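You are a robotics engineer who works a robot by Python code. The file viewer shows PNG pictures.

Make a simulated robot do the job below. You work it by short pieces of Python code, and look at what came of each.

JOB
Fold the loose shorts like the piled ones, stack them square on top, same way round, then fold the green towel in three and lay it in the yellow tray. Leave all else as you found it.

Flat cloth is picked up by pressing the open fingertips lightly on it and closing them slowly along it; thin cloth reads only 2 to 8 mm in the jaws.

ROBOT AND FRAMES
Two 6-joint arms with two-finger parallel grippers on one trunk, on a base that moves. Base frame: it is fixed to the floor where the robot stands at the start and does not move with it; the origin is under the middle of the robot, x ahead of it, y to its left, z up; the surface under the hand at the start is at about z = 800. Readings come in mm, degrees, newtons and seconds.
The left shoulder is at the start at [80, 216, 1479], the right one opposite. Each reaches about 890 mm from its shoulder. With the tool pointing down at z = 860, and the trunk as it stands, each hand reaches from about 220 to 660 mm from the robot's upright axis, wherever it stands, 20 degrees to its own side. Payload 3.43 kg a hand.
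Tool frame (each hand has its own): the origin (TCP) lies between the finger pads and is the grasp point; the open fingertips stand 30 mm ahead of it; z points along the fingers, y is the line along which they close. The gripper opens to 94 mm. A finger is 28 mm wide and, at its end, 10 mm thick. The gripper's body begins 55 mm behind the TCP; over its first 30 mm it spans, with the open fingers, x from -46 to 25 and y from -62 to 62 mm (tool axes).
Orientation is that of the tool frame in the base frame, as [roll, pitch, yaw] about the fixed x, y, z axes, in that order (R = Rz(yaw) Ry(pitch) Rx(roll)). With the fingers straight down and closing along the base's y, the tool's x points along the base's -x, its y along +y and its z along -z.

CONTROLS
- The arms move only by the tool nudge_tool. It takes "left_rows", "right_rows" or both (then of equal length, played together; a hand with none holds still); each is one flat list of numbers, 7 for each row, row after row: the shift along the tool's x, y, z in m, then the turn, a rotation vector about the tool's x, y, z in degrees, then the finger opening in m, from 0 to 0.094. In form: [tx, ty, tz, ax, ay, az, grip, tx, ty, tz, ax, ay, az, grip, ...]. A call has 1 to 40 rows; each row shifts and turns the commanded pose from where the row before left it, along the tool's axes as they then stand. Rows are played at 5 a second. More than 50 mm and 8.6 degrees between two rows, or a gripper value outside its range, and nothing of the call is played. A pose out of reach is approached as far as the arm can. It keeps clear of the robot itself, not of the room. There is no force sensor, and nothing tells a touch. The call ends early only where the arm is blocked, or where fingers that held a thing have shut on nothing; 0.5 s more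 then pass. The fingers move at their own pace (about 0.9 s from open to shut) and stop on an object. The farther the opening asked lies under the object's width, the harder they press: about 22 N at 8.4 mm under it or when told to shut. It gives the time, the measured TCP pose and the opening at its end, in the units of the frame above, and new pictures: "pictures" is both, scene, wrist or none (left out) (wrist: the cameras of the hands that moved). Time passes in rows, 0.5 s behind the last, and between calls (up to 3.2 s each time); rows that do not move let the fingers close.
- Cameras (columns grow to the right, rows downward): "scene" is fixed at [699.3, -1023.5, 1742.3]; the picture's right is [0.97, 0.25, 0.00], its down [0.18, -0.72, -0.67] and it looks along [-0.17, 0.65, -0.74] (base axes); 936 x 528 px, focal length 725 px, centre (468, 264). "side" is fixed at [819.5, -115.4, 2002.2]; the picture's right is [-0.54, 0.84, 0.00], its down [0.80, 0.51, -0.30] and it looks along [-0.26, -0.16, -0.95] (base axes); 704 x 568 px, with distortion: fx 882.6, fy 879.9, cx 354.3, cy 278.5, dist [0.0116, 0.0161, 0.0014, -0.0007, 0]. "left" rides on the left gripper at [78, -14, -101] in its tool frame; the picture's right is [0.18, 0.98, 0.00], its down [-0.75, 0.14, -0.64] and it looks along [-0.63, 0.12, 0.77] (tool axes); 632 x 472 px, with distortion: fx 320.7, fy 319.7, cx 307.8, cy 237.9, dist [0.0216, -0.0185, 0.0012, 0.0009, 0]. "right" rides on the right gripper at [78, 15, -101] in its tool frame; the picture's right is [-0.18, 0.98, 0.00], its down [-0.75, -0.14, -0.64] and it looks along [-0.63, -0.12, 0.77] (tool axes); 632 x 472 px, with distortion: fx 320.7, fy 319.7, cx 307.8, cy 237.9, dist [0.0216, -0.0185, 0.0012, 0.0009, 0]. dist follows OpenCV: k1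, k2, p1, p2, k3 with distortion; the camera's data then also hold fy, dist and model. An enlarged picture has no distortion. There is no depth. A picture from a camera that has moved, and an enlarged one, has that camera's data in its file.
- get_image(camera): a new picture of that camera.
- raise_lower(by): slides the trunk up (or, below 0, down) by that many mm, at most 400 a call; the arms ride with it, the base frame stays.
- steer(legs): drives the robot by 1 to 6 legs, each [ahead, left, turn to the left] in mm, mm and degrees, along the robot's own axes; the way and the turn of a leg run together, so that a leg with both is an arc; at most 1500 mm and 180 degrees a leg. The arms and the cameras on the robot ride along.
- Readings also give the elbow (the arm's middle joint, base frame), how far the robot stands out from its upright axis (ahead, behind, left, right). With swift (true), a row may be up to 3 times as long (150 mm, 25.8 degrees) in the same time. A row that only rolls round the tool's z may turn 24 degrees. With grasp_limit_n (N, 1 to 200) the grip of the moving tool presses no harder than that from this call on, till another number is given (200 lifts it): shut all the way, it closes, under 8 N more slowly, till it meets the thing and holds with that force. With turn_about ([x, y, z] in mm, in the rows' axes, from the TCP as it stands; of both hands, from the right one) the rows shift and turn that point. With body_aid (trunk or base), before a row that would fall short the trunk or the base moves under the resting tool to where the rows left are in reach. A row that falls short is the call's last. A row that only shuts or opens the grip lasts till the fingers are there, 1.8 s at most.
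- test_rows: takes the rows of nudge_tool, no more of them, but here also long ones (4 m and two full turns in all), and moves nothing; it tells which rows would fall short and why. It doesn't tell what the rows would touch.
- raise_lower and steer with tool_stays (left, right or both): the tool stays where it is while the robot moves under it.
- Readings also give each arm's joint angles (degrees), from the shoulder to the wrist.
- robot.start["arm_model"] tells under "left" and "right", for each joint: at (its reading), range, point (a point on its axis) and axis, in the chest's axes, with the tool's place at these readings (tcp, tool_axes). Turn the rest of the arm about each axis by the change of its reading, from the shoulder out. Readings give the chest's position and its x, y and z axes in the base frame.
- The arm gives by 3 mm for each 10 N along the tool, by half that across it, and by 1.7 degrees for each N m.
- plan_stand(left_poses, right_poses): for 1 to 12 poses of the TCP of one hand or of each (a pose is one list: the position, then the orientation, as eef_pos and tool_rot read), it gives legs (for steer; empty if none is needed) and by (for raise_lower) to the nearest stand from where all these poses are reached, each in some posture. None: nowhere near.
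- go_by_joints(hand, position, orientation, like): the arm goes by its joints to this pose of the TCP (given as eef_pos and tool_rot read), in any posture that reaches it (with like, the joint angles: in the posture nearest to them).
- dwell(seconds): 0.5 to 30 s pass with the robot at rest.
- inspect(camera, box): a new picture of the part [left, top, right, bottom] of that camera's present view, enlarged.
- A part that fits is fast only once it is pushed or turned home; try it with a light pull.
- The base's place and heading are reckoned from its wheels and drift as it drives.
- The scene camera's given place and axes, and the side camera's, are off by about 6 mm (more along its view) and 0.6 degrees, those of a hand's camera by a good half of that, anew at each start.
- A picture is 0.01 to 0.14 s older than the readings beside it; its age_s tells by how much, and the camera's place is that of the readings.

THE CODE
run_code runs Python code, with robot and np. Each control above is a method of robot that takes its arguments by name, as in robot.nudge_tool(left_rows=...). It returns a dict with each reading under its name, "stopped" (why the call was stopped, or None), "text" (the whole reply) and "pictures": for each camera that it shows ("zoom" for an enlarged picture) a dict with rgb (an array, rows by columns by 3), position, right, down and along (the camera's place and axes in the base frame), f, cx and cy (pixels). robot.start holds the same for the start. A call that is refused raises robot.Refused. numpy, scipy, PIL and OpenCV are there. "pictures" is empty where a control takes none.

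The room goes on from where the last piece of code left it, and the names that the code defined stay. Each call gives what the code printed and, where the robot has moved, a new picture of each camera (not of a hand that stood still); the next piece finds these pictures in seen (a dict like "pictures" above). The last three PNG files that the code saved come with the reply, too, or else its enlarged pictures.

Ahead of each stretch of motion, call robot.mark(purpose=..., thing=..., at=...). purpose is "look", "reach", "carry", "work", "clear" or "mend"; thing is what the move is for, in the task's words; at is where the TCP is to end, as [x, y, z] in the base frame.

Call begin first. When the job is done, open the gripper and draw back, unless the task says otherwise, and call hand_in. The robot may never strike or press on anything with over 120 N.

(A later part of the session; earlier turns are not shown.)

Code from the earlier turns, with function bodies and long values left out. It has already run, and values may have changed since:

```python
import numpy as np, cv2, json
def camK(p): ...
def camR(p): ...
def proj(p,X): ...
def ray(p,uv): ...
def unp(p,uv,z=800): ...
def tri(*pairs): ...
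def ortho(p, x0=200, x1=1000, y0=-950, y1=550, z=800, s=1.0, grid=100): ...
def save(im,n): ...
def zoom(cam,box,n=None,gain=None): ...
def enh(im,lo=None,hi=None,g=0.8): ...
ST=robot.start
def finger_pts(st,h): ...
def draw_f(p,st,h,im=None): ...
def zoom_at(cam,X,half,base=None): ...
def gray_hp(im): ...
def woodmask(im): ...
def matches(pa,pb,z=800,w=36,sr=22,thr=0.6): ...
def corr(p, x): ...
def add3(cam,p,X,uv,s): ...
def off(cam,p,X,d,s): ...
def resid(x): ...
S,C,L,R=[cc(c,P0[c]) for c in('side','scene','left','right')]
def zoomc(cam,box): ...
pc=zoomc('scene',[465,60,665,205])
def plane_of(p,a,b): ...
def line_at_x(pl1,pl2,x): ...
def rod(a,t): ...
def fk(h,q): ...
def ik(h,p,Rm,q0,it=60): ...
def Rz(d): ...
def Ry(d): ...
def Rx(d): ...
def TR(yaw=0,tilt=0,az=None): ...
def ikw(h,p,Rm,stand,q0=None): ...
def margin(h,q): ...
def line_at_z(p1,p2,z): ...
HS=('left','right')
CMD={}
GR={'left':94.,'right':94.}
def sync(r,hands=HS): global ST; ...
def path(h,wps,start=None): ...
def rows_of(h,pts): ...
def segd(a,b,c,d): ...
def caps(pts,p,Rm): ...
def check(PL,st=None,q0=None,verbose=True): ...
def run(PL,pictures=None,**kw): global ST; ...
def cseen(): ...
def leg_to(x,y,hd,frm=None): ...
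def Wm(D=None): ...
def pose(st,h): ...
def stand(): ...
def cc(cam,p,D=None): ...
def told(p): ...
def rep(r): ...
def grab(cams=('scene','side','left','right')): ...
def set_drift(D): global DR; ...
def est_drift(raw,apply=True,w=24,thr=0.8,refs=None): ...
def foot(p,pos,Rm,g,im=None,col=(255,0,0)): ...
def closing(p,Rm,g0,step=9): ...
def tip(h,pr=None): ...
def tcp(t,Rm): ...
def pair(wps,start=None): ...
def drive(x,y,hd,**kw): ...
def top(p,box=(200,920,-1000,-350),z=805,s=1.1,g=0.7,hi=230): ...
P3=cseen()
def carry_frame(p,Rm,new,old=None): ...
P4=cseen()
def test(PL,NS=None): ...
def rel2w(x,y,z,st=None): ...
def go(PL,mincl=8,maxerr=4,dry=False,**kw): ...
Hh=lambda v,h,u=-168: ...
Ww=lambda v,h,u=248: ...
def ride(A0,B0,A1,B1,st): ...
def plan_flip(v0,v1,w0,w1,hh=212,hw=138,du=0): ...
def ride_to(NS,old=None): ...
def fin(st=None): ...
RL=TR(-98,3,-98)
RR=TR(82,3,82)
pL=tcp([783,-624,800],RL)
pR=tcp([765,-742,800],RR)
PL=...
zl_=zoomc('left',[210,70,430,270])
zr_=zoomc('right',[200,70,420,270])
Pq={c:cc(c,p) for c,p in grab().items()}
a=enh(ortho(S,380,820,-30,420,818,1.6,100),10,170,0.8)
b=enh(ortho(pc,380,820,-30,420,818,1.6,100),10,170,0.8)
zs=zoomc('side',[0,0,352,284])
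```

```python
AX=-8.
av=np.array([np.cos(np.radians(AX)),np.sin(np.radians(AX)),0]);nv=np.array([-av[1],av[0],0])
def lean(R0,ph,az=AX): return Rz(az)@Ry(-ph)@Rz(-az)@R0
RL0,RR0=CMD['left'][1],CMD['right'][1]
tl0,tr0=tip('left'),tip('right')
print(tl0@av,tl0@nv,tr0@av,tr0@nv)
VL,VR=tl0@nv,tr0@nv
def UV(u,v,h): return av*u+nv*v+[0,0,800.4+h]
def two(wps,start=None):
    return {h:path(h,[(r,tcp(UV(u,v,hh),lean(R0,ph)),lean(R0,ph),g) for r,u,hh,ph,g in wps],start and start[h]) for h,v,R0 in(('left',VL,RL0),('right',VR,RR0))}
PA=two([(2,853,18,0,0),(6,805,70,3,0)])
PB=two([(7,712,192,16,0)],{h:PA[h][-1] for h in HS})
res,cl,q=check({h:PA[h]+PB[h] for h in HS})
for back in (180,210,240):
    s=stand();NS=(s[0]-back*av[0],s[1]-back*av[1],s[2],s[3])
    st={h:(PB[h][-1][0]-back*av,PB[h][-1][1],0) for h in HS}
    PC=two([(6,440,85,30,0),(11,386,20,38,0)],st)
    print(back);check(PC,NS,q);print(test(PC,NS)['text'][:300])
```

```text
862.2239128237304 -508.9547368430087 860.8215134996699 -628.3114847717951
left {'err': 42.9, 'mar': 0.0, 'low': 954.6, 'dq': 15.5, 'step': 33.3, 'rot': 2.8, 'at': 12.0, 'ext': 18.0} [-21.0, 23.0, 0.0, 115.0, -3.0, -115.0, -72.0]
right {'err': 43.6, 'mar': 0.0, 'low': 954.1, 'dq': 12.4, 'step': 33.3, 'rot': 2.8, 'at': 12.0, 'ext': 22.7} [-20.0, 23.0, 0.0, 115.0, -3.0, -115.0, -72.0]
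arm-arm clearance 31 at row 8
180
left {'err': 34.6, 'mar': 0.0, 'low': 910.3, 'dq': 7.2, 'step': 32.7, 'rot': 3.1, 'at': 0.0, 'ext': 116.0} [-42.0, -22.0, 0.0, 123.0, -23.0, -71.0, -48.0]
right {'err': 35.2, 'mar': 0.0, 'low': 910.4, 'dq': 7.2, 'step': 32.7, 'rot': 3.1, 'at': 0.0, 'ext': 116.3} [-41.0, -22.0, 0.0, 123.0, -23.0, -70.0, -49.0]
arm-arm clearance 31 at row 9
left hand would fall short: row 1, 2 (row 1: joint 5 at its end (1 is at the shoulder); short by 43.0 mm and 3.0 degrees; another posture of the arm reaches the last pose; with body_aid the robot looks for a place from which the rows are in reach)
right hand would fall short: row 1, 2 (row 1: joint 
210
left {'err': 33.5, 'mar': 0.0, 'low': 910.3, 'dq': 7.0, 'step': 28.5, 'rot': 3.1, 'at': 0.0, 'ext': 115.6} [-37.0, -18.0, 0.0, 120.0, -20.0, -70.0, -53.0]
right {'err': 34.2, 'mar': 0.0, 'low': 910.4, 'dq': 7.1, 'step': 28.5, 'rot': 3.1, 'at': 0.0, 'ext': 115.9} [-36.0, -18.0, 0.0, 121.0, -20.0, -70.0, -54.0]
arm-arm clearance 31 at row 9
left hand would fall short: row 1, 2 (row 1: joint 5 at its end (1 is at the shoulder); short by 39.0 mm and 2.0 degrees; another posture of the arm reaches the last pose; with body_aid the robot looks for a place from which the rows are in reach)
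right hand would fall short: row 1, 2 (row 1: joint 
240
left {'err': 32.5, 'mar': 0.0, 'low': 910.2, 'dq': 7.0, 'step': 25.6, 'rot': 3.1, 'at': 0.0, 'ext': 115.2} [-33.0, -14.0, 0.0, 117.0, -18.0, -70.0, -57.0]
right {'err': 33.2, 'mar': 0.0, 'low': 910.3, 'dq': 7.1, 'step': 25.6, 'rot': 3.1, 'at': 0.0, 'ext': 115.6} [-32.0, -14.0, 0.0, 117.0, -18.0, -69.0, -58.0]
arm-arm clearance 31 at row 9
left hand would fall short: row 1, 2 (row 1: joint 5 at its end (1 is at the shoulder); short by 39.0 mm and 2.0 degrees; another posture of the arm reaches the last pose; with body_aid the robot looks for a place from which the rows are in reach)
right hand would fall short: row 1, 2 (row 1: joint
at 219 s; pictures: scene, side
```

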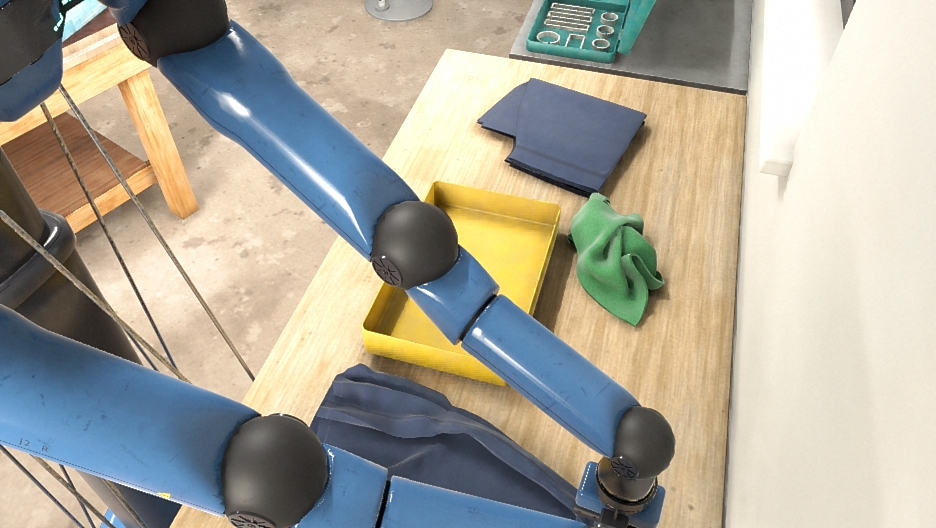

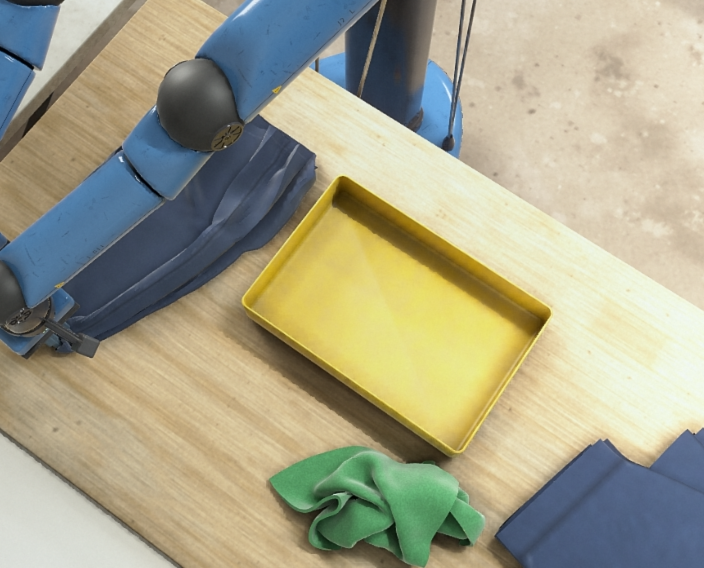

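```python
for u1,h1,ph in((720,188,28),(725,185,26),(715,192,32)):
    PA=two([(2,853,18,0,0),(6,805,70,5,0)])
    PB=two([(7,u1,h1,ph,0)],{h:PA[h][-1] for h in HS})
    print(u1,h1,ph);res,cl,q=check({h:PA[h]+PB[h] for h in HS})
    back=200
    s=stand();NS=(s[0]-back*av[0],s[1]-back*av[1],s[2],s[3])
    st={h:(PB[h][-1][0]-back*av,PB[h][-1][1],0) for h in HS}
    PC=two([(6,440,85,36,0),(11,386,20,40,0)],st)
    check(PC,NS,q);print(test(PC,NS)['text'][:200])
```

```text
720 188 28
left {'err': 0.2, 'mar': 6.0, 'low': 936.3, 'dq': 15.5, 'step': 31.9, 'rot': 4.9, 'at': 0.0, 'ext': 18.0} [-23.0, 16.0, 0.0, 120.0, -8.0, -109.0, -73.0]
right {'err': 0.2, 'mar': 6.0, 'low': 935.8, 'dq': 13.2, 'step': 31.9, 'rot': 4.9, 'at': 12.0, 'ext': 22.7} [-22.0, 16.0, 0.0, 121.0, -8.0, -109.0, -73.0]
arm-arm clearance 31 at row 5
left {'err': 0.1, 'mar': 7.1, 'low': 910.3, 'dq': 5.8, 'step': 29.6, 'rot': 1.8, 'at': 0.0, 'ext': 120.9} [-39.0, -20.0, 0.0, 121.0, -23.0, -68.0, -49.0]
right {'err': 0.1, 'mar': 7.1, 'low': 910.3, 'dq': 5.9, 'step': 29.6, 'rot': 1.8, 'at': 0.0, 'ext': 121.3} [-38.0, -20.0, 0.0, 121.0, -23.0, -67.0, -50.0]
arm-arm clearance 31 at row 1
every row is in reach
725 185 26
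left {'err': 0.2, 'mar': 4.8, 'low': 940.0, 'dq': 15.5, 'step': 30.7, 'rot': 4.5, 'at': 0.0, 'ext': 18.0} [-22.0, 18.0, 0.0, 118.0, -7.0, -110.0, -73.0]
right {'err': 0.1, 'mar': 4.8, 'low': 939.5, 'dq': 13.2, 'step': 30.7, 'rot': 4.5, 'at': 3.0, 'ext': 22.7} [-21.0, 17.0, 0.0, 119.0, -7.0, -110.0, -73.0]
arm-arm clearance 31 at row 5
left {'err': 0.1, 'mar': 6.0, 'low': 910.3, 'dq': 6.1, 'step': 30.1, 'rot': 2.3, 'at': 0.0, 'ext': 119.0} [-39.0, -20.0, 0.0, 121.0, -23.0, -68.0, -49.0]
right {'err': 0.1, 'mar': 6.0, 'low': 910.3, 'dq': 6.2, 'step': 30.1, 'rot': 2.3, 'at': 0.0, 'ext': 119.3} [-38.0, -20.0, 0.0, 121.0, -23.0, -67.0, -50.0]
arm-arm clearance 31 at row 9
every row is in reach
715 192 32
left {'err': 0.2, 'mar': 9.1, 'low': 930.3, 'dq': 15.5, 'step': 33.3, 'rot': 5.7, 'at': 0.0, 'ext': 18.0} [-24.0, 13.0, 0.0, 124.0, -10.0, -106.0, -72.0]
right {'err': 0.2, 'mar': 9.0, 'low': 929.8, 'dq': 13.2, 'step': 33.3, 'rot': 5.7, 'at': 12.0, 'ext': 22.7} [-23.0, 13.0, 0.0, 124.0, -9.0, -106.0, -73.0]
arm-arm clearance 31 at row 5
left {'err': 0.1, 'mar': 10.3, 'low': 910.2, 'dq': 5.0, 'step': 29.3, 'rot': 1.1, 'at': 10.0, 'ext': 120.9} [-39.0, -20.0, 0.0, 121.0, -23.0, -68.0, -49.0]
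right {'err': 0.1, 'mar': 10.3, 'low': 910.3, 'dq': 5.1, 'step': 29.3, 'rot': 1.1, 'at': 10.0, 'ext': 121.3} [-38.0, -20.0, 0.0, 121.0, -23.0, -67.0, -50.0]
arm-arm clearance 31 at row 0
every row is in reach
at 219 s; pictures: scene, side
```

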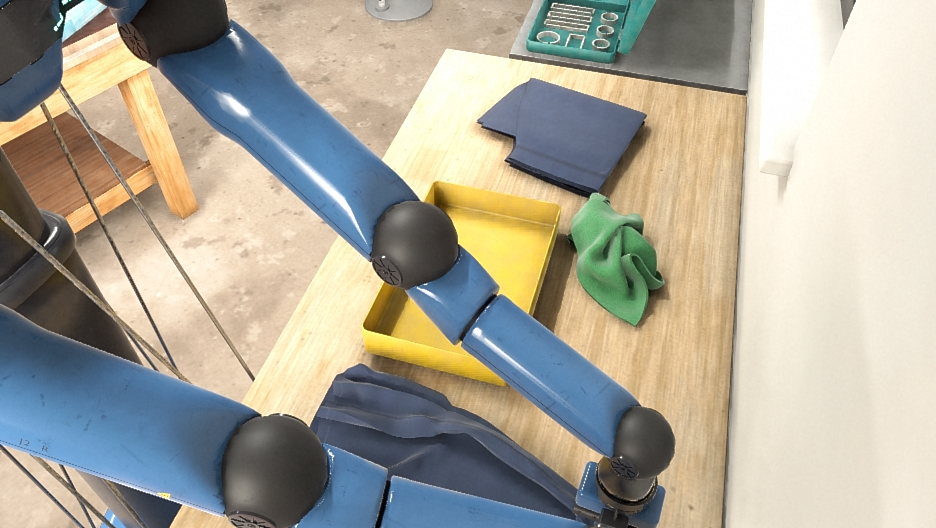

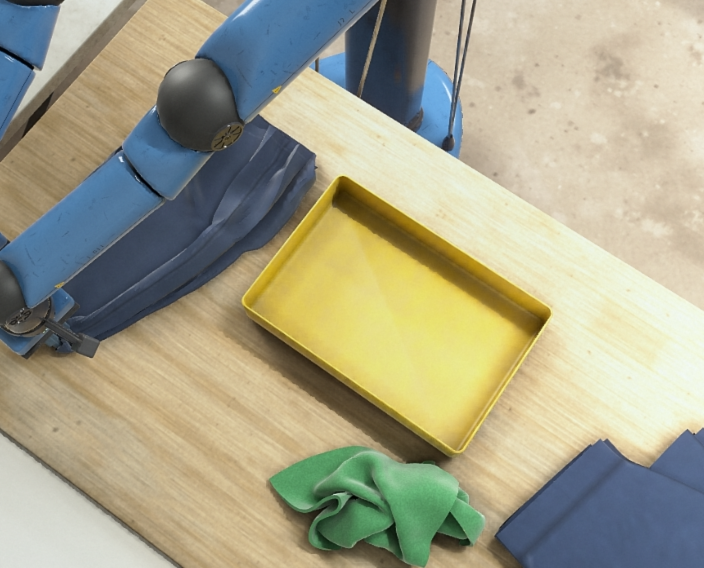

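```python
robot.mark(purpose='work',thing='loose shorts: fold the waist over the legs',at=told(UV(386,VL,45)))
PA=two([(2,853,18,0,0),(6,805,70,6,0)])
r=go(PA)
Pq={c:cc(c,p) for c,p in grab().items()}
save(np.hstack([enh(Pq['left']['rgb'],0,200),enh(Pq['right']['rgb'],0,200)]),'b.png')
zs=zoomc('side',[0,220,200,400]);save(enh(zs['rgb'],0,220,0.7),'a.png')
```

```text
left {'err': 0.2, 'mar': 14.5, 'low': 990.8, 'dq': 15.5, 'step': 24.3, 'rot': 2.1, 'at': 0.0, 'ext': 18.0} [-16.0, 33.0, 0.0, 74.0, 1.0, -101.0, -74.0]
right {'err': 0.2, 'mar': 14.3, 'low': 990.0, 'dq': 13.7, 'step': 24.3, 'rot': 2.1, 'at': 3.0, 'ext': 22.7} [-15.0, 33.0, 0.0, 74.0, 1.0, -101.0, -75.0]
arm-arm clearance 31 at row 5
t 222.0 stopped None stand [ 101.5 -585.9   -8.  1329.2]
  left [ 723.9 -615.1  899.8] [174.3, 3.1, 82.5] gap 5.8 q [-15.7, 32.6, 0.0, 74.9, 1.5, -101.1, -74.2] err [ 0.5 -1.1 -0.4]
  right [ 706.9 -736.1  900. ] [-174.1, 2.9, -96.8] gap 6.5 q [-15.2, 32.3, 0.0, 75.5, 1.3, -101.3, -74.6] err [ 0.5 -0.7 -0.2]
at 222 s; pictures: scene, right, left, side, b.png, a.png
```

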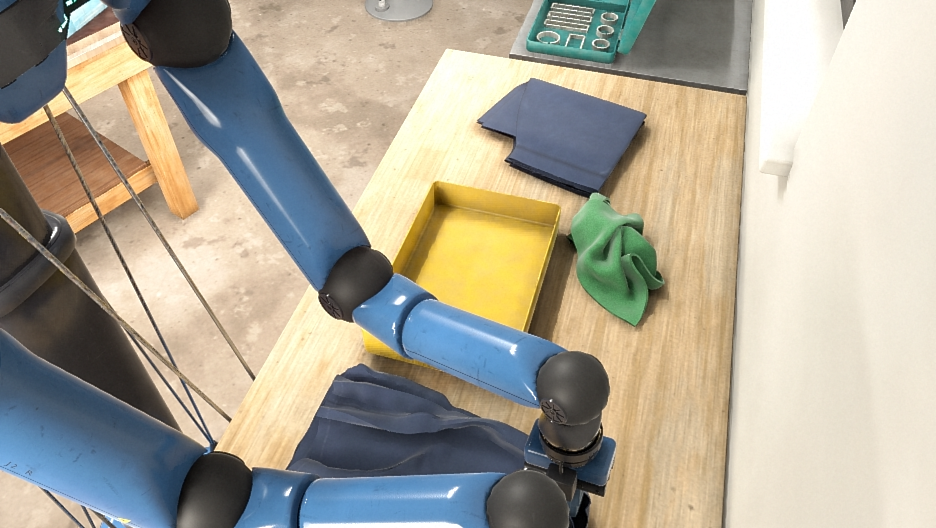

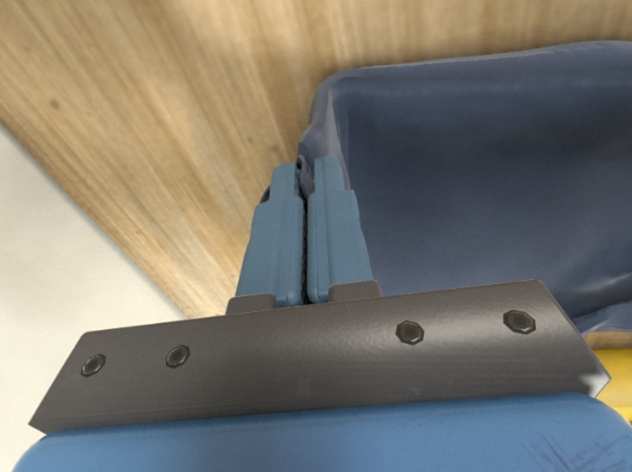

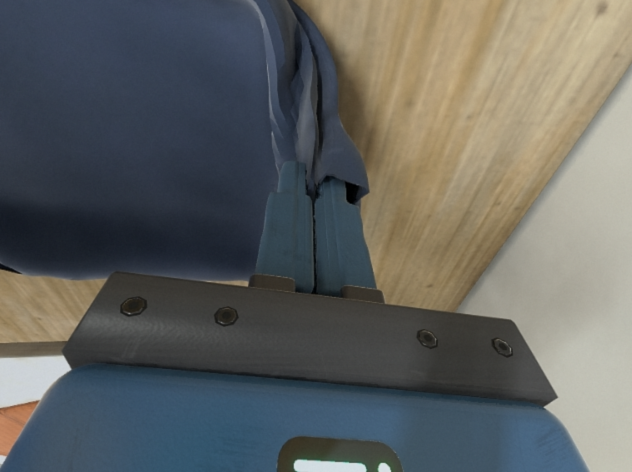

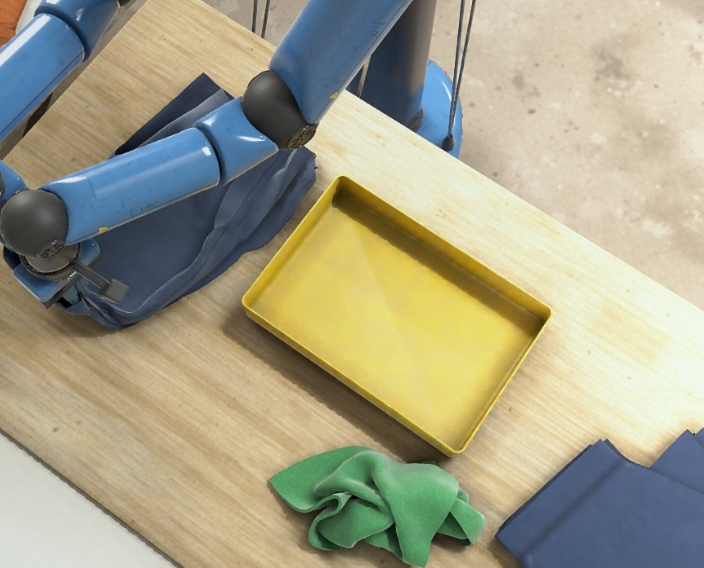

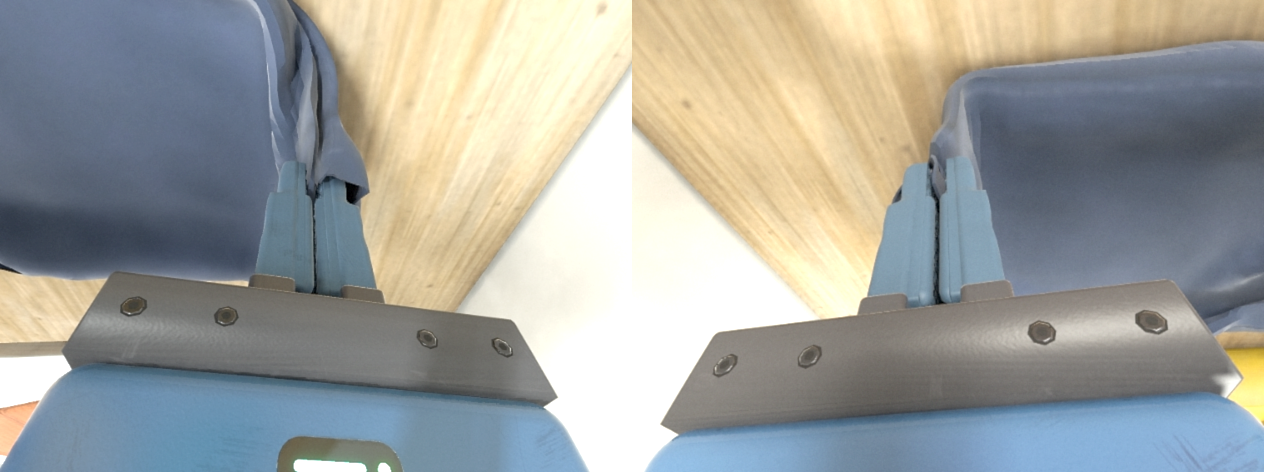

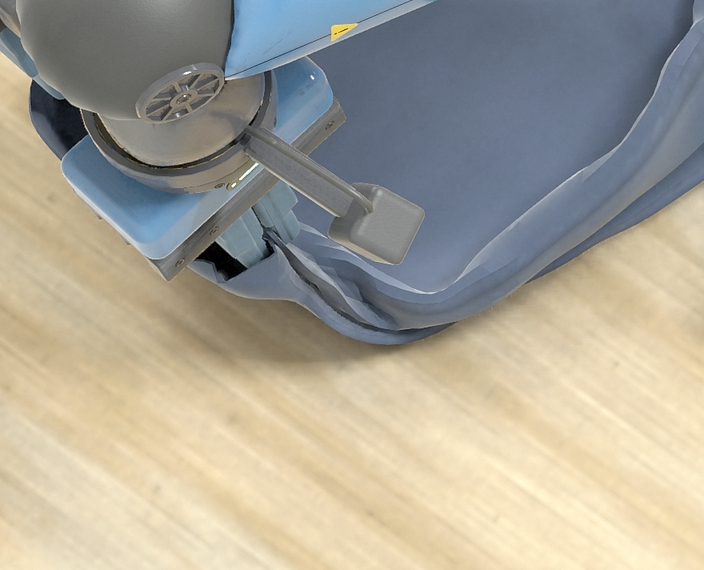

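```python
PB=two([(7,718,190,30,0)])
r=go(PB)
if r:
    s=stand();back=200
    r=drive(s[0]-back*av[0],s[1]-back*av[1],s[2])
    raw=grab();est_drift(raw,apply=False,w=16,refs=(S,C,P3['left'],P4['left']))
    Pq={c:cc(c,p) for c,p in raw.items()}
    save(np.hstack([top(Pq['side']),top(Pq['scene'])]),'a.png')
    print(tip('left')@av,tip('left')@nv,tip('right')@av,tip('right')@nv)
```

```text
left {'err': 0.2, 'mar': 7.3, 'low': 932.1, 'dq': 10.1, 'step': 32.5, 'rot': 5.1, 'at': 6.0, 'ext': 78.9} [-23.0, 14.0, 0.0, 123.0, -9.0, -108.0, -72.0]
right {'err': 0.2, 'mar': 7.3, 'low': 931.7, 'dq': 10.1, 'step': 32.5, 'rot': 5.1, 'at': 6.0, 'ext': 79.2} [-23.0, 14.0, 0.0, 123.0, -9.0, -108.0, -73.0]
arm-arm clearance 31 at row 0
t 223.9 stopped None stand [ 101.7 -585.7   -8.  1329.2]
  left [ 626.4 -601.2 1015.9] [150.3, 2.5, 81.6] gap 5.4 q [-23.4, 14.6, 0.0, 122.3, -9.2, -108.0, -72.3] err [ 0.8 -0.9 -0.4]
  right [ 608.6 -722.3 1015.8] [-150.3, 2.4, -95.6] gap 6.1 q [-22.6, 14.1, 0.0, 122.9, -8.7, -108.0, -73.2] err [ 0.  -0.7 -0.5]
t 226.1 stopped None stand [ -95.6 -558.4   -8.1 1329.3]
  left [ 429.1 -574.9 1016.3] [150.1, 2.6, 81.5] gap 5.4 q [-23.5, 14.4, 0.0, 122.4, -9.1, -107.8, -72.2] err [0. 0. 0.]
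  right [ 411.7 -695.6 1016.5] [-149.8, 2.6, -95.6] gap 6.1 q [-22.5, 13.9, 0.0, 123.1, -8.6, -107.6, -73.1] err [0. 0. 0.]
matches 210 centre [ 745. -642.] shift [ 0.75 -1.32 -0.1 ] median resid 0.88 {'right': array([ 1.8, -0.9]), 'left': array([-0.3, -2.2])}
519.8093810275839 -511.12974194693527 519.5305288734814 -629.9896202314952
at 226 s; pictures: scene, right, left, side, a.png
```

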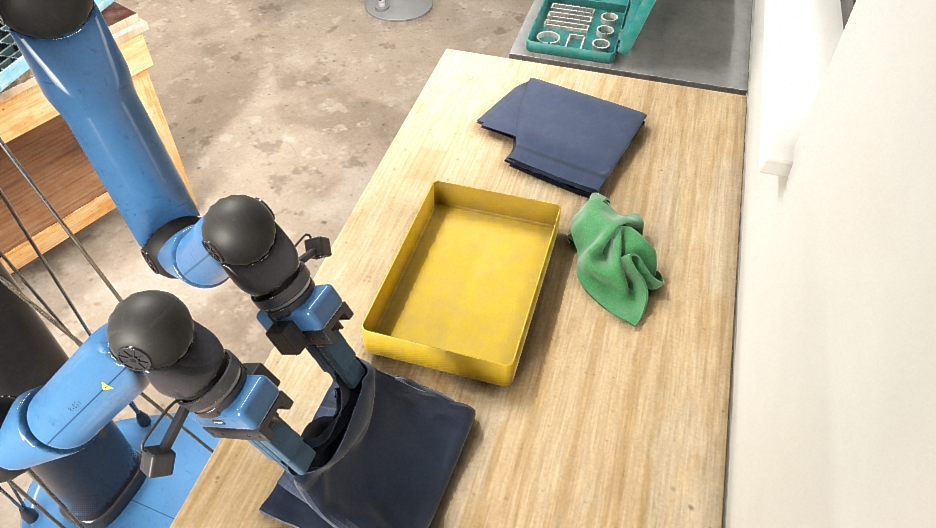

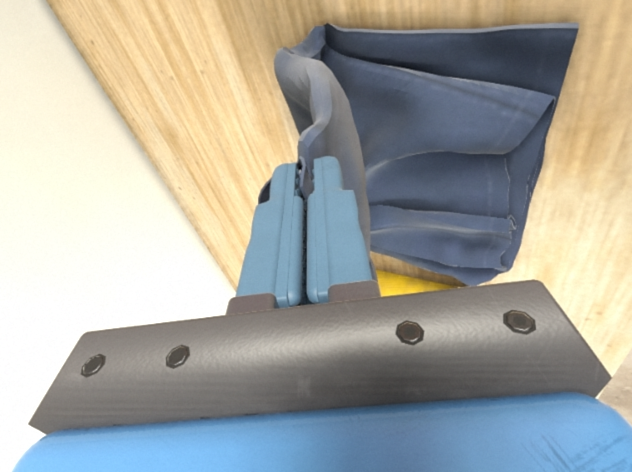

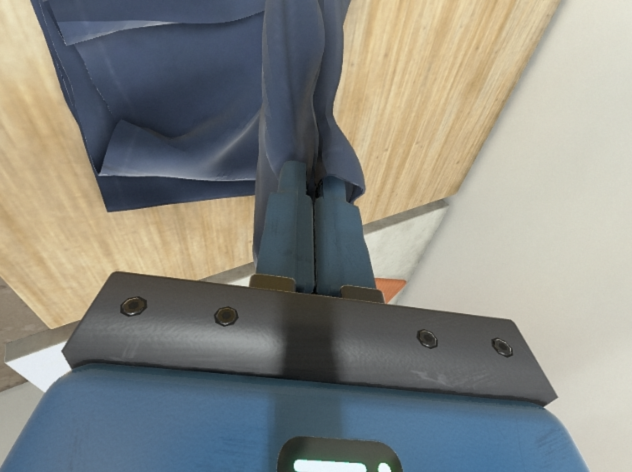

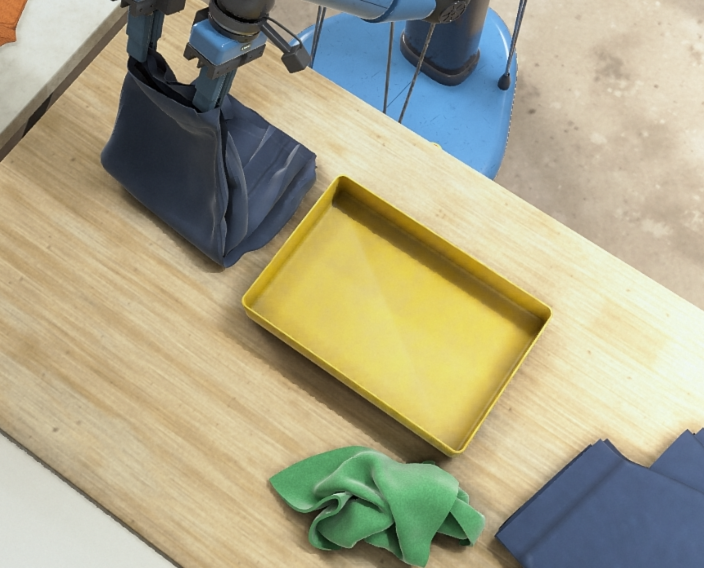

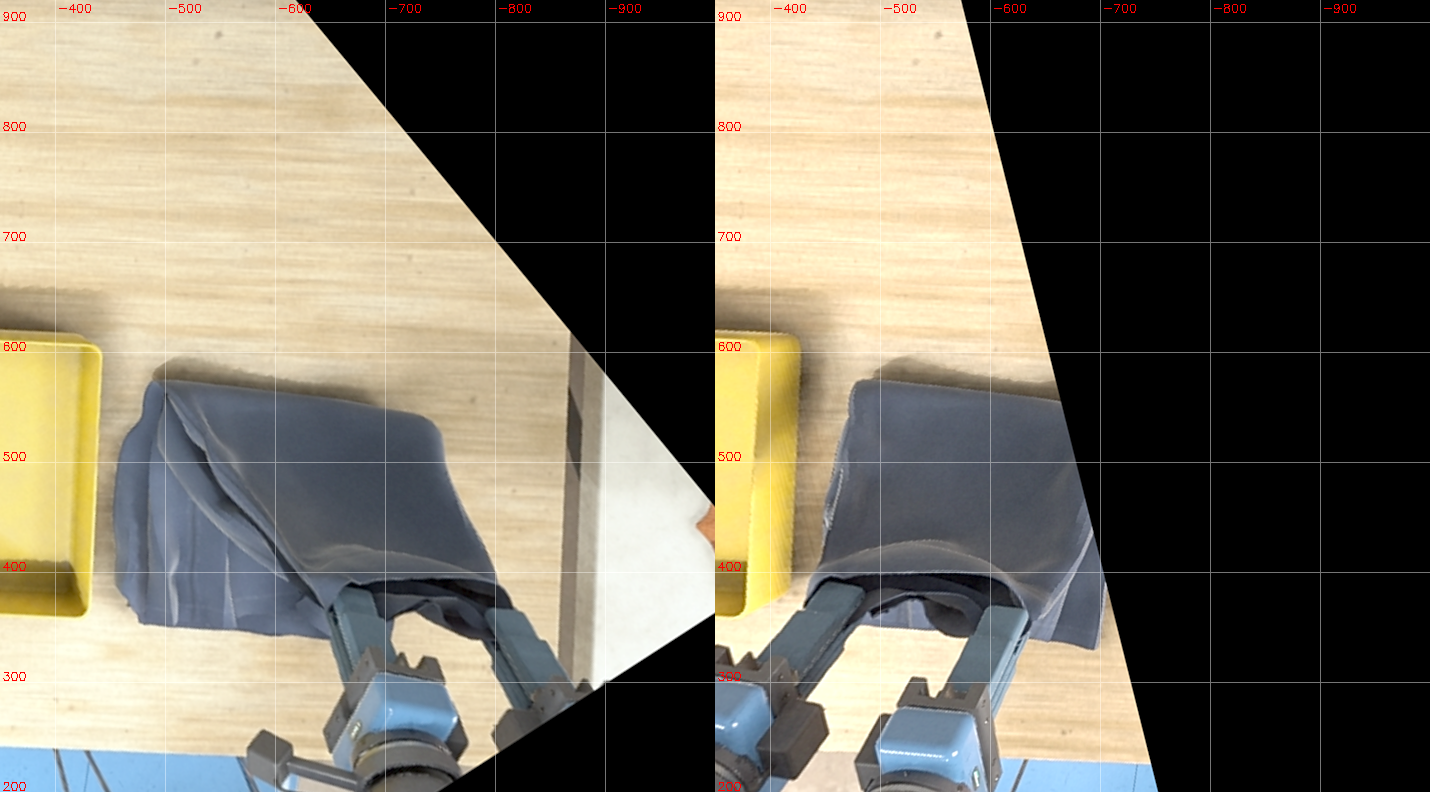

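```python
est_drift(raw,apply=True,w=16,refs=(S,C,P3['left'],P4['left']));sync(ST)
zs=zoomc('side',[90,10,290,170]);save(enh(zs['rgb'],0,170,0.7),'a.png')
zc=zoomc('scene',[230,330,480,510]);save(enh(zc['rgb'],0,170,0.7),'b.png')
print(tip('left')@av,tip('left')@nv,tip('right')@av,tip('right')@nv)
```

```text
matches 210 centre [ 745. -642.] shift [ 0.75 -1.32 -0.1 ] median resid 0.88 {'right': array([ 1.8, -0.9]), 'left': array([-0.3, -2.2])}
DR [10.07 -4.48 -1.04]
520.770443761655 -511.77711366270916 520.2777169829178 -630.6362977616493
at 226 s; pictures: a.png, b.png
```

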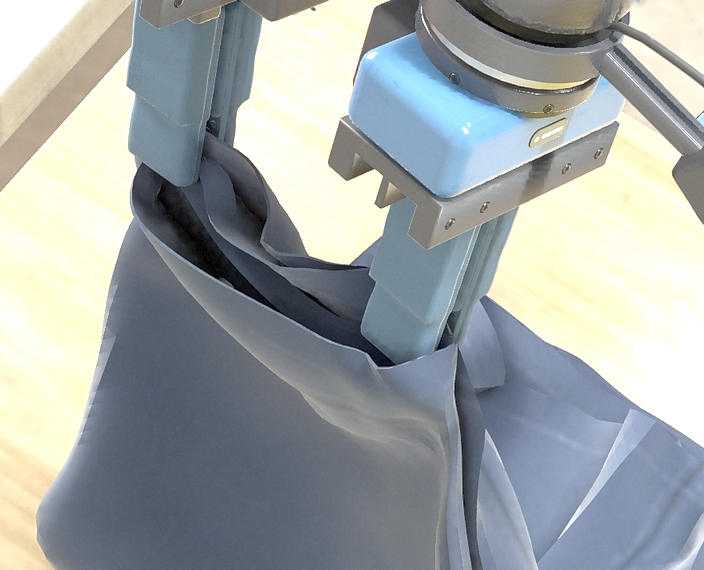

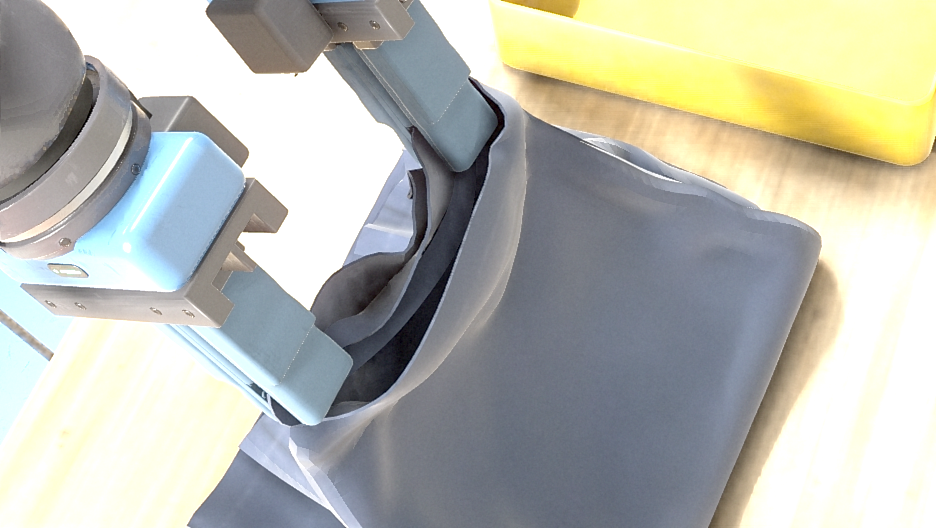

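```python
Pq={c:cc(c,p) for c,p in grab().items()}
bx=(280,620,-780,-420)
ims=[enh(ortho(Pq[c],*bx,808,2.0,100),0,170,0.8) for c in('left','right')]
save(np.hstack(ims),'a.png')
zl_=zoomc('left',[0,0,316,236]);zr_=zoomc('right',[300,0,632,300])
save(enh(zl_['rgb'],0,170,0.8),'b.png');save(enh(zr_['rgb'],0,170,0.8),'c.png')
```

```text
at 226 s; pictures: a.png, b.png, c.png
```

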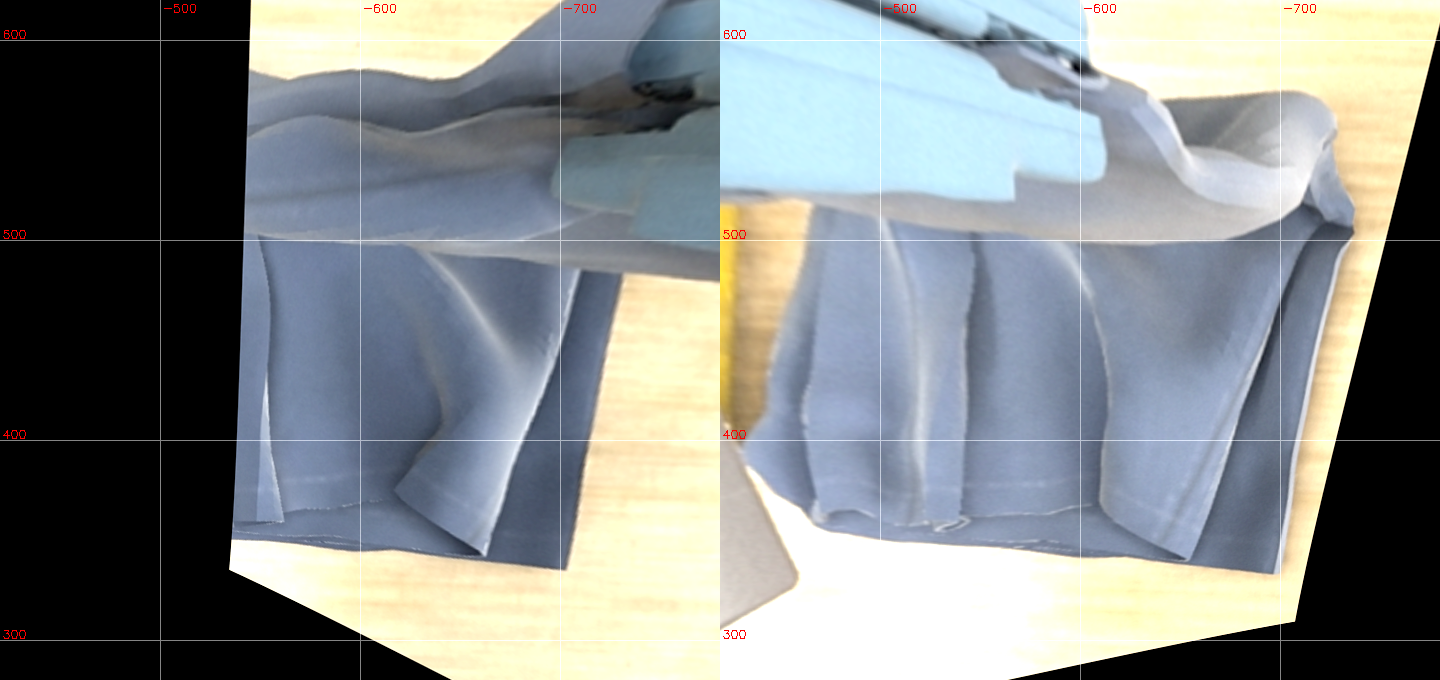

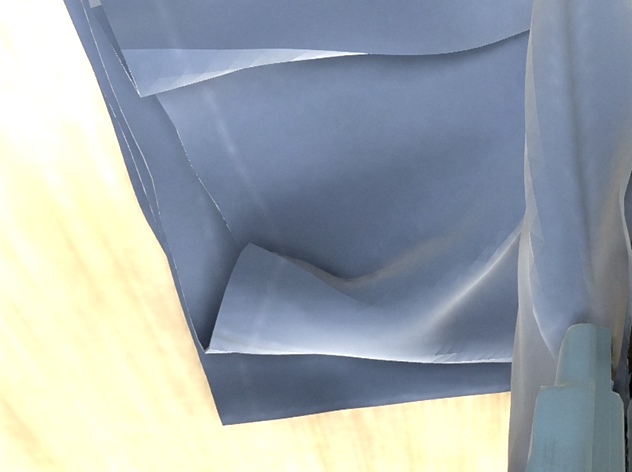

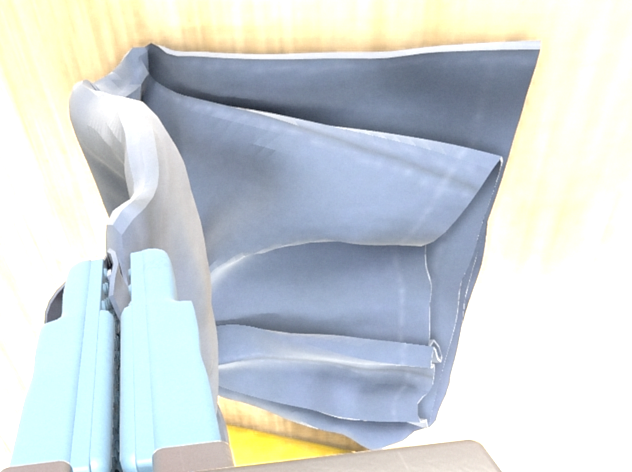

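```python
def two2(wps,start=None):
    return {h:path(h,[(r,tcp(UV(u,v[k],hh),lean(R0,ph)),lean(R0,ph),g) for r,u,v,hh,ph,g in wps],start and start[h]) for h,k,R0 in(('left',0,RL0),('right',1,RR0))}
PC=two2([(3,480,(-508,-631),175,34,0),(6,423,(-505,-631),127,39,0),(9,384,(-503,-631),73,43,0),(13,361,(-503,-631),21,45,0)])
r=go(PC)
if r:
    Pq={c:cc(c,p) for c,p in grab().items()}
    save(np.hstack([top(Pq['side'],(200,700,-850,-350),808,1.4),top(Pq['scene'],(200,700,-850,-350),808,1.4)]),'a.png')
```

```text
left {'err': 0.2, 'mar': 8.0, 'low': 910.2, 'dq': 5.7, 'step': 28.0, 'rot': 1.7, 'at': 0.0, 'ext': 122.9} [-47.0, -26.0, 0.0, 123.0, -32.0, -64.0, -38.0]
right {'err': 0.2, 'mar': 8.2, 'low': 910.2, 'dq': 5.7, 'step': 28.0, 'rot': 1.8, 'at': 0.0, 'ext': 122.9} [-47.0, -26.0, 0.0, 123.0, -32.0, -64.0, -39.0]
arm-arm clearance 31 at row 0
t 229.3 stopped None stand [ -93.7 -558.3   -8.2 1329.3]
  left [ 266.9 -544.5  843.4] [135.0, 2.2, 80.7] gap 5.4 q [-46.9, -26.6, 0.0, 123.1, -32.2, -64.0, -38.6] err [ 0.1 -0.6  0.8]
  right [ 249.4 -673.1  843.1] [-134.9, 2.4, -94.7] gap 6.1 q [-46.6, -26.5, 0.0, 123.0, -31.8, -63.6, -39.0] err [0.9 0.7 0.5]
at 230 s; pictures: scene, right, left, side, a.png
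```

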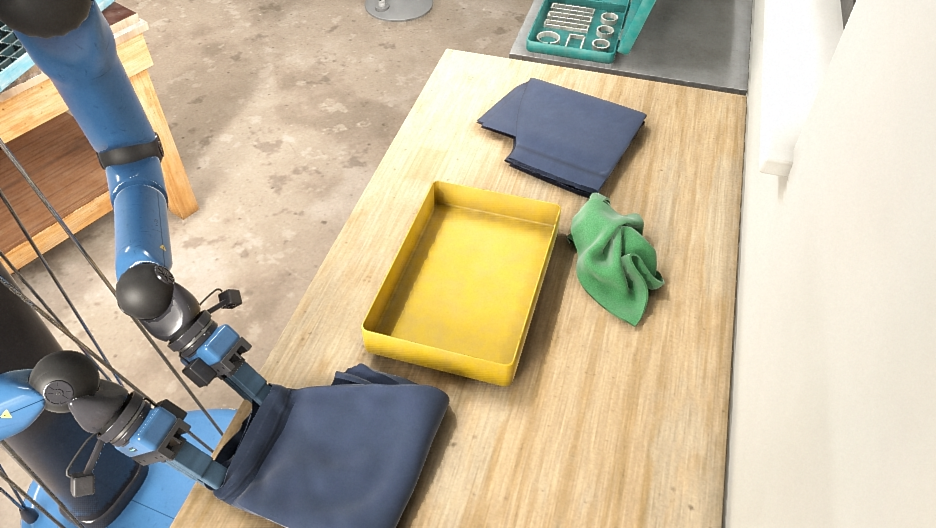

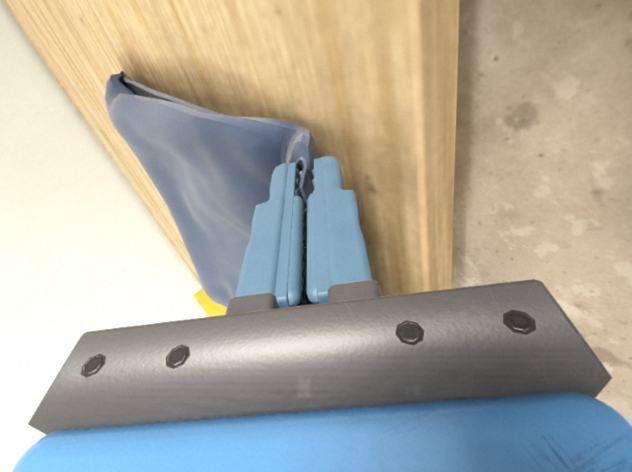

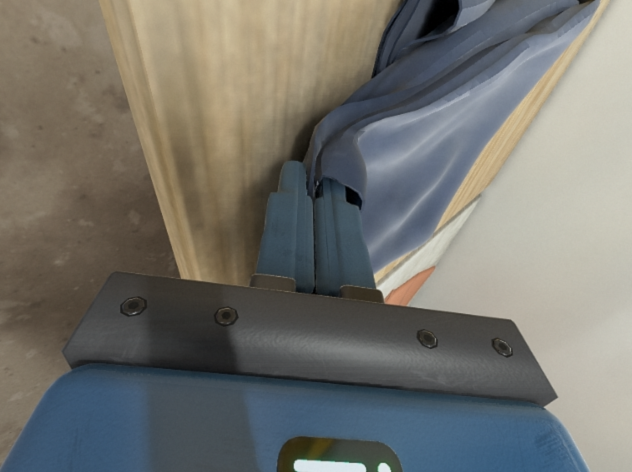

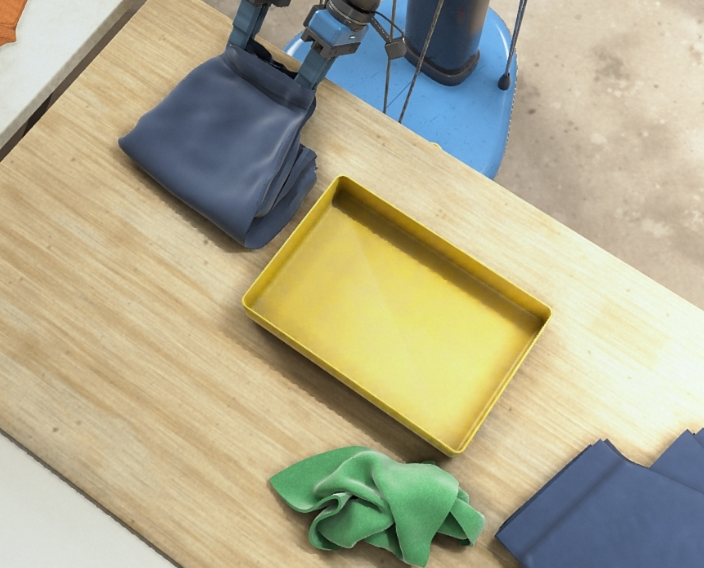

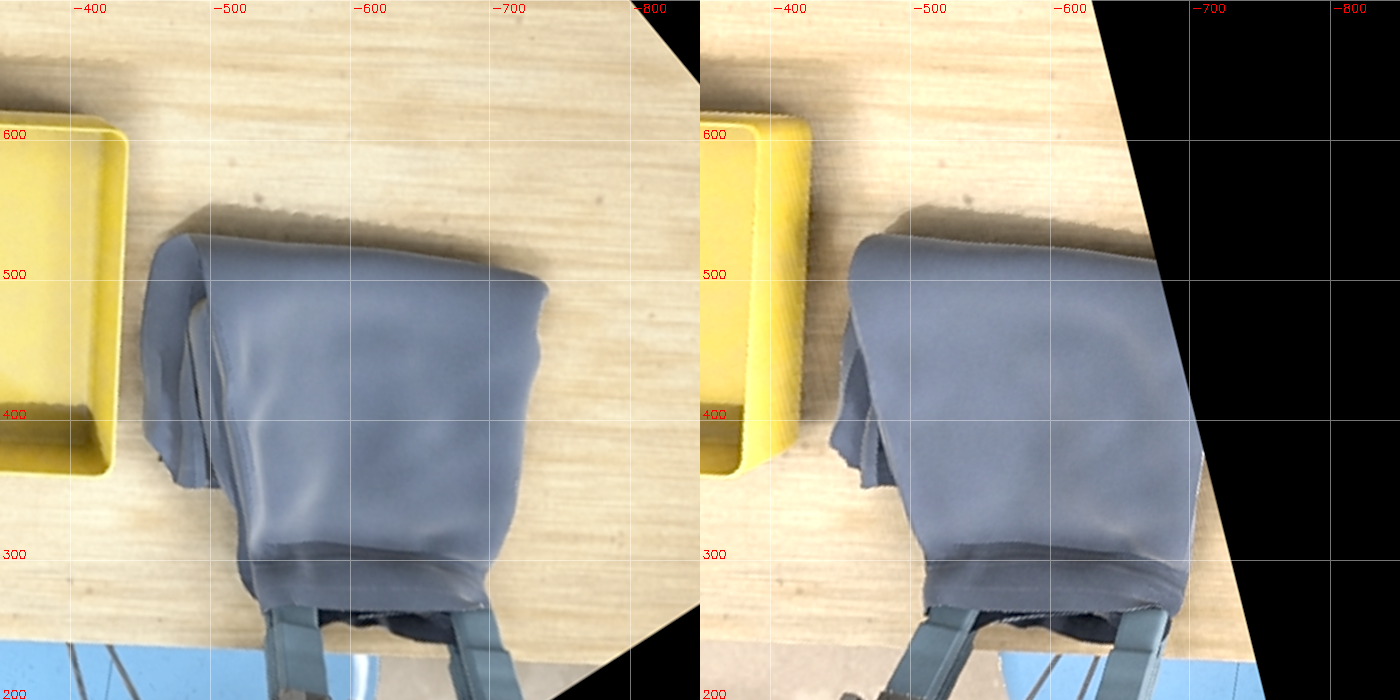

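```python
robot.mark(purpose='clear',thing='loose shorts',at=told(UV(345,-503,130)))
v2=(-503,-631)
PD=two2([(1,361,v2,21,45,20),(2,361,v2,21,45,20),(5,337,v2,40,45,20),(7,328,(-498,-633),68,42,24),(11,375,(-470,-636),125,32,36)])
r=go(PD)
if r:
    Pq={c:cc(c,p) for c,p in grab().items()}
    save(np.hstack([top(Pq['side'],(200,700,-850,-350),808,1.4),top(Pq['scene'],(200,700,-850,-350),808,1.4)]),'a.png')
```

```text
left {'err': 0.1, 'mar': 5.4, 'low': 916.3, 'dq': 9.4, 'step': 28.1, 'rot': 3.3, 'at': 2.0, 'ext': 122.9} [-30.0, -16.0, 0.0, 142.0, -13.0, -95.0, -65.0]
right {'err': 0.1, 'mar': 7.4, 'low': 913.7, 'dq': 7.8, 'step': 26.5, 'rot': 3.3, 'at': 2.0, 'ext': 123.0} [-36.0, -14.0, 0.0, 139.0, -15.0, -97.0, -61.0]
arm-arm clearance 39 at row 3
t 237.7 stopped None stand [ -94.4 -558.2   -8.2 1329.3]
  left [ 290.9 -513.4  951.2] [147.7, 2.4, 81.2] gap 36.4 q [-29.7, -16.4, 0.0, 141.7, -12.7, -95.1, -65.8] err [0.5 0.5 0.4]
  right [ 267.2 -681.7  950.7] [-147.8, 2.7, -95.2] gap 36.0 q [-35.5, -13.7, 0.0, 139.5, -15.2, -96.7, -61.4] err [ 0.3 -0.3 -0.1]
at 238 s; pictures: scene, right, left, side, a.png
```

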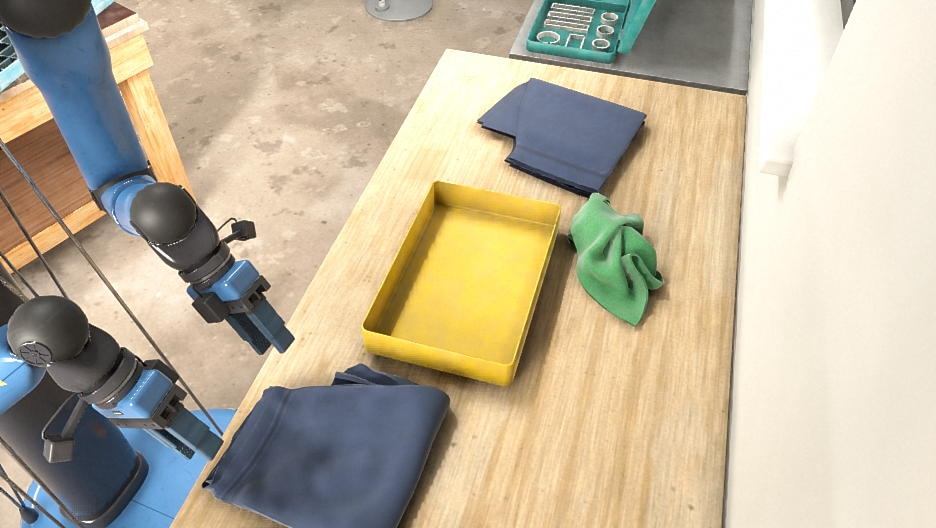

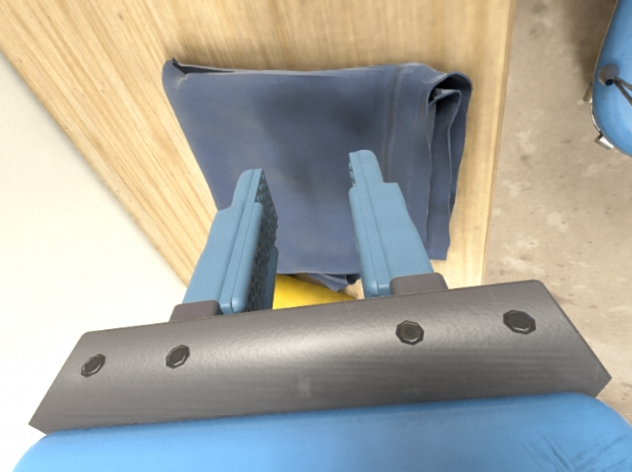

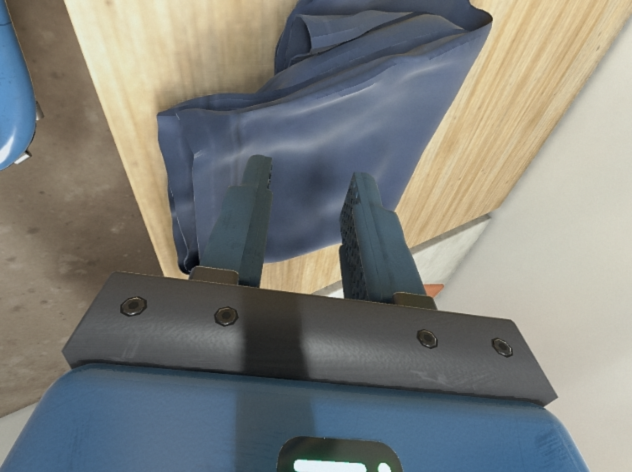

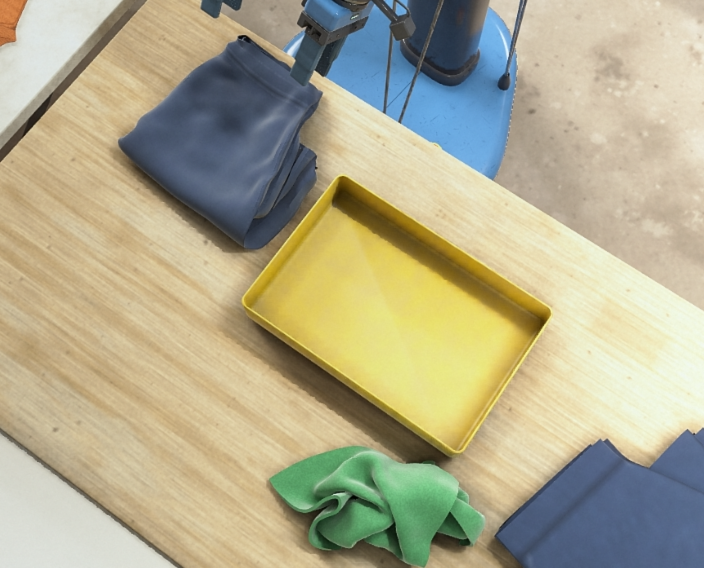

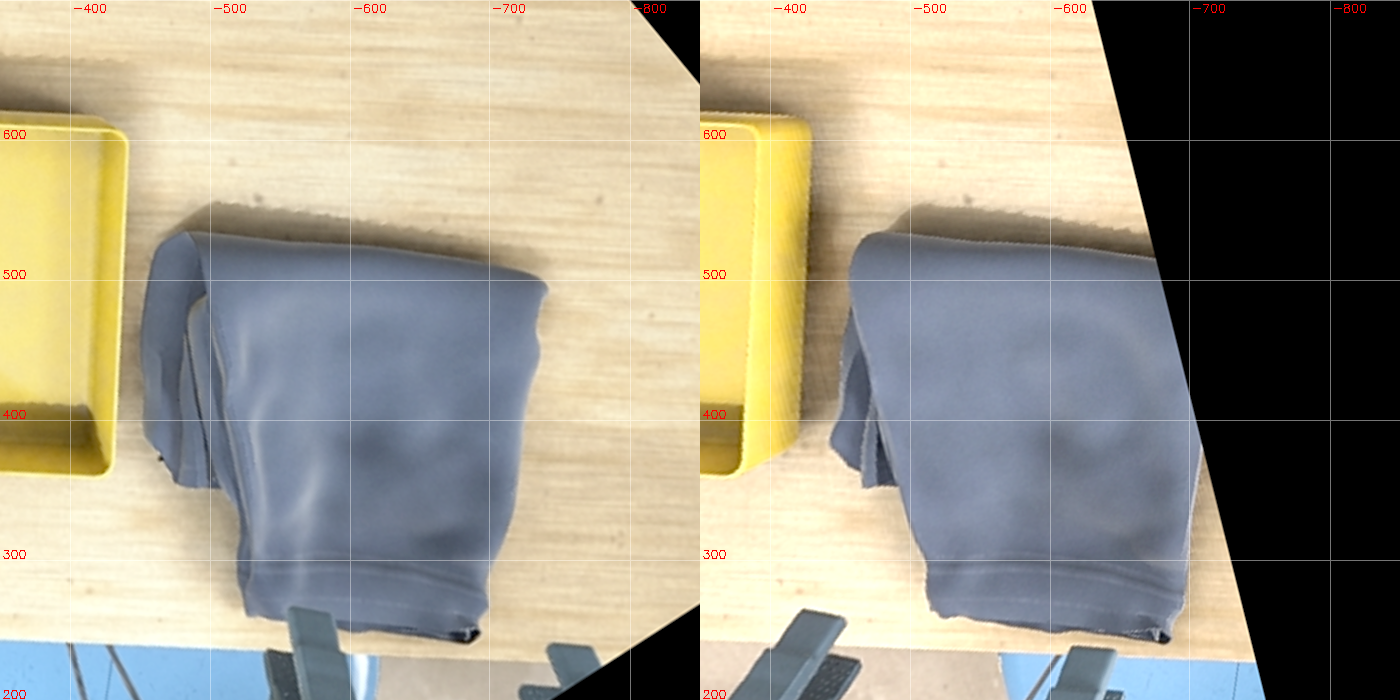

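```python
zs=zoomc('side',[100,20,340,270]);save(enh(zs['rgb'],0,200,0.7),'a.png')
zl_=zoomc('left',[240,0,540,200]);save(enh(zl_['rgb'],0,170,0.8),'b.png')
zr_=zoomc('right',[140,30,340,180]);save(enh(zr_['rgb'],0,170,0.8),'c.png')
zc=zoomc('scene',[190,350,480,528])
print(zs['rgb'].shape,zl_['rgb'].shape,zr_['rgb'].shape)
```

```text
(570, 704, 3) (472, 632, 3) (472, 632, 3)
at 238 s; pictures: a.png, b.png, c.png
```

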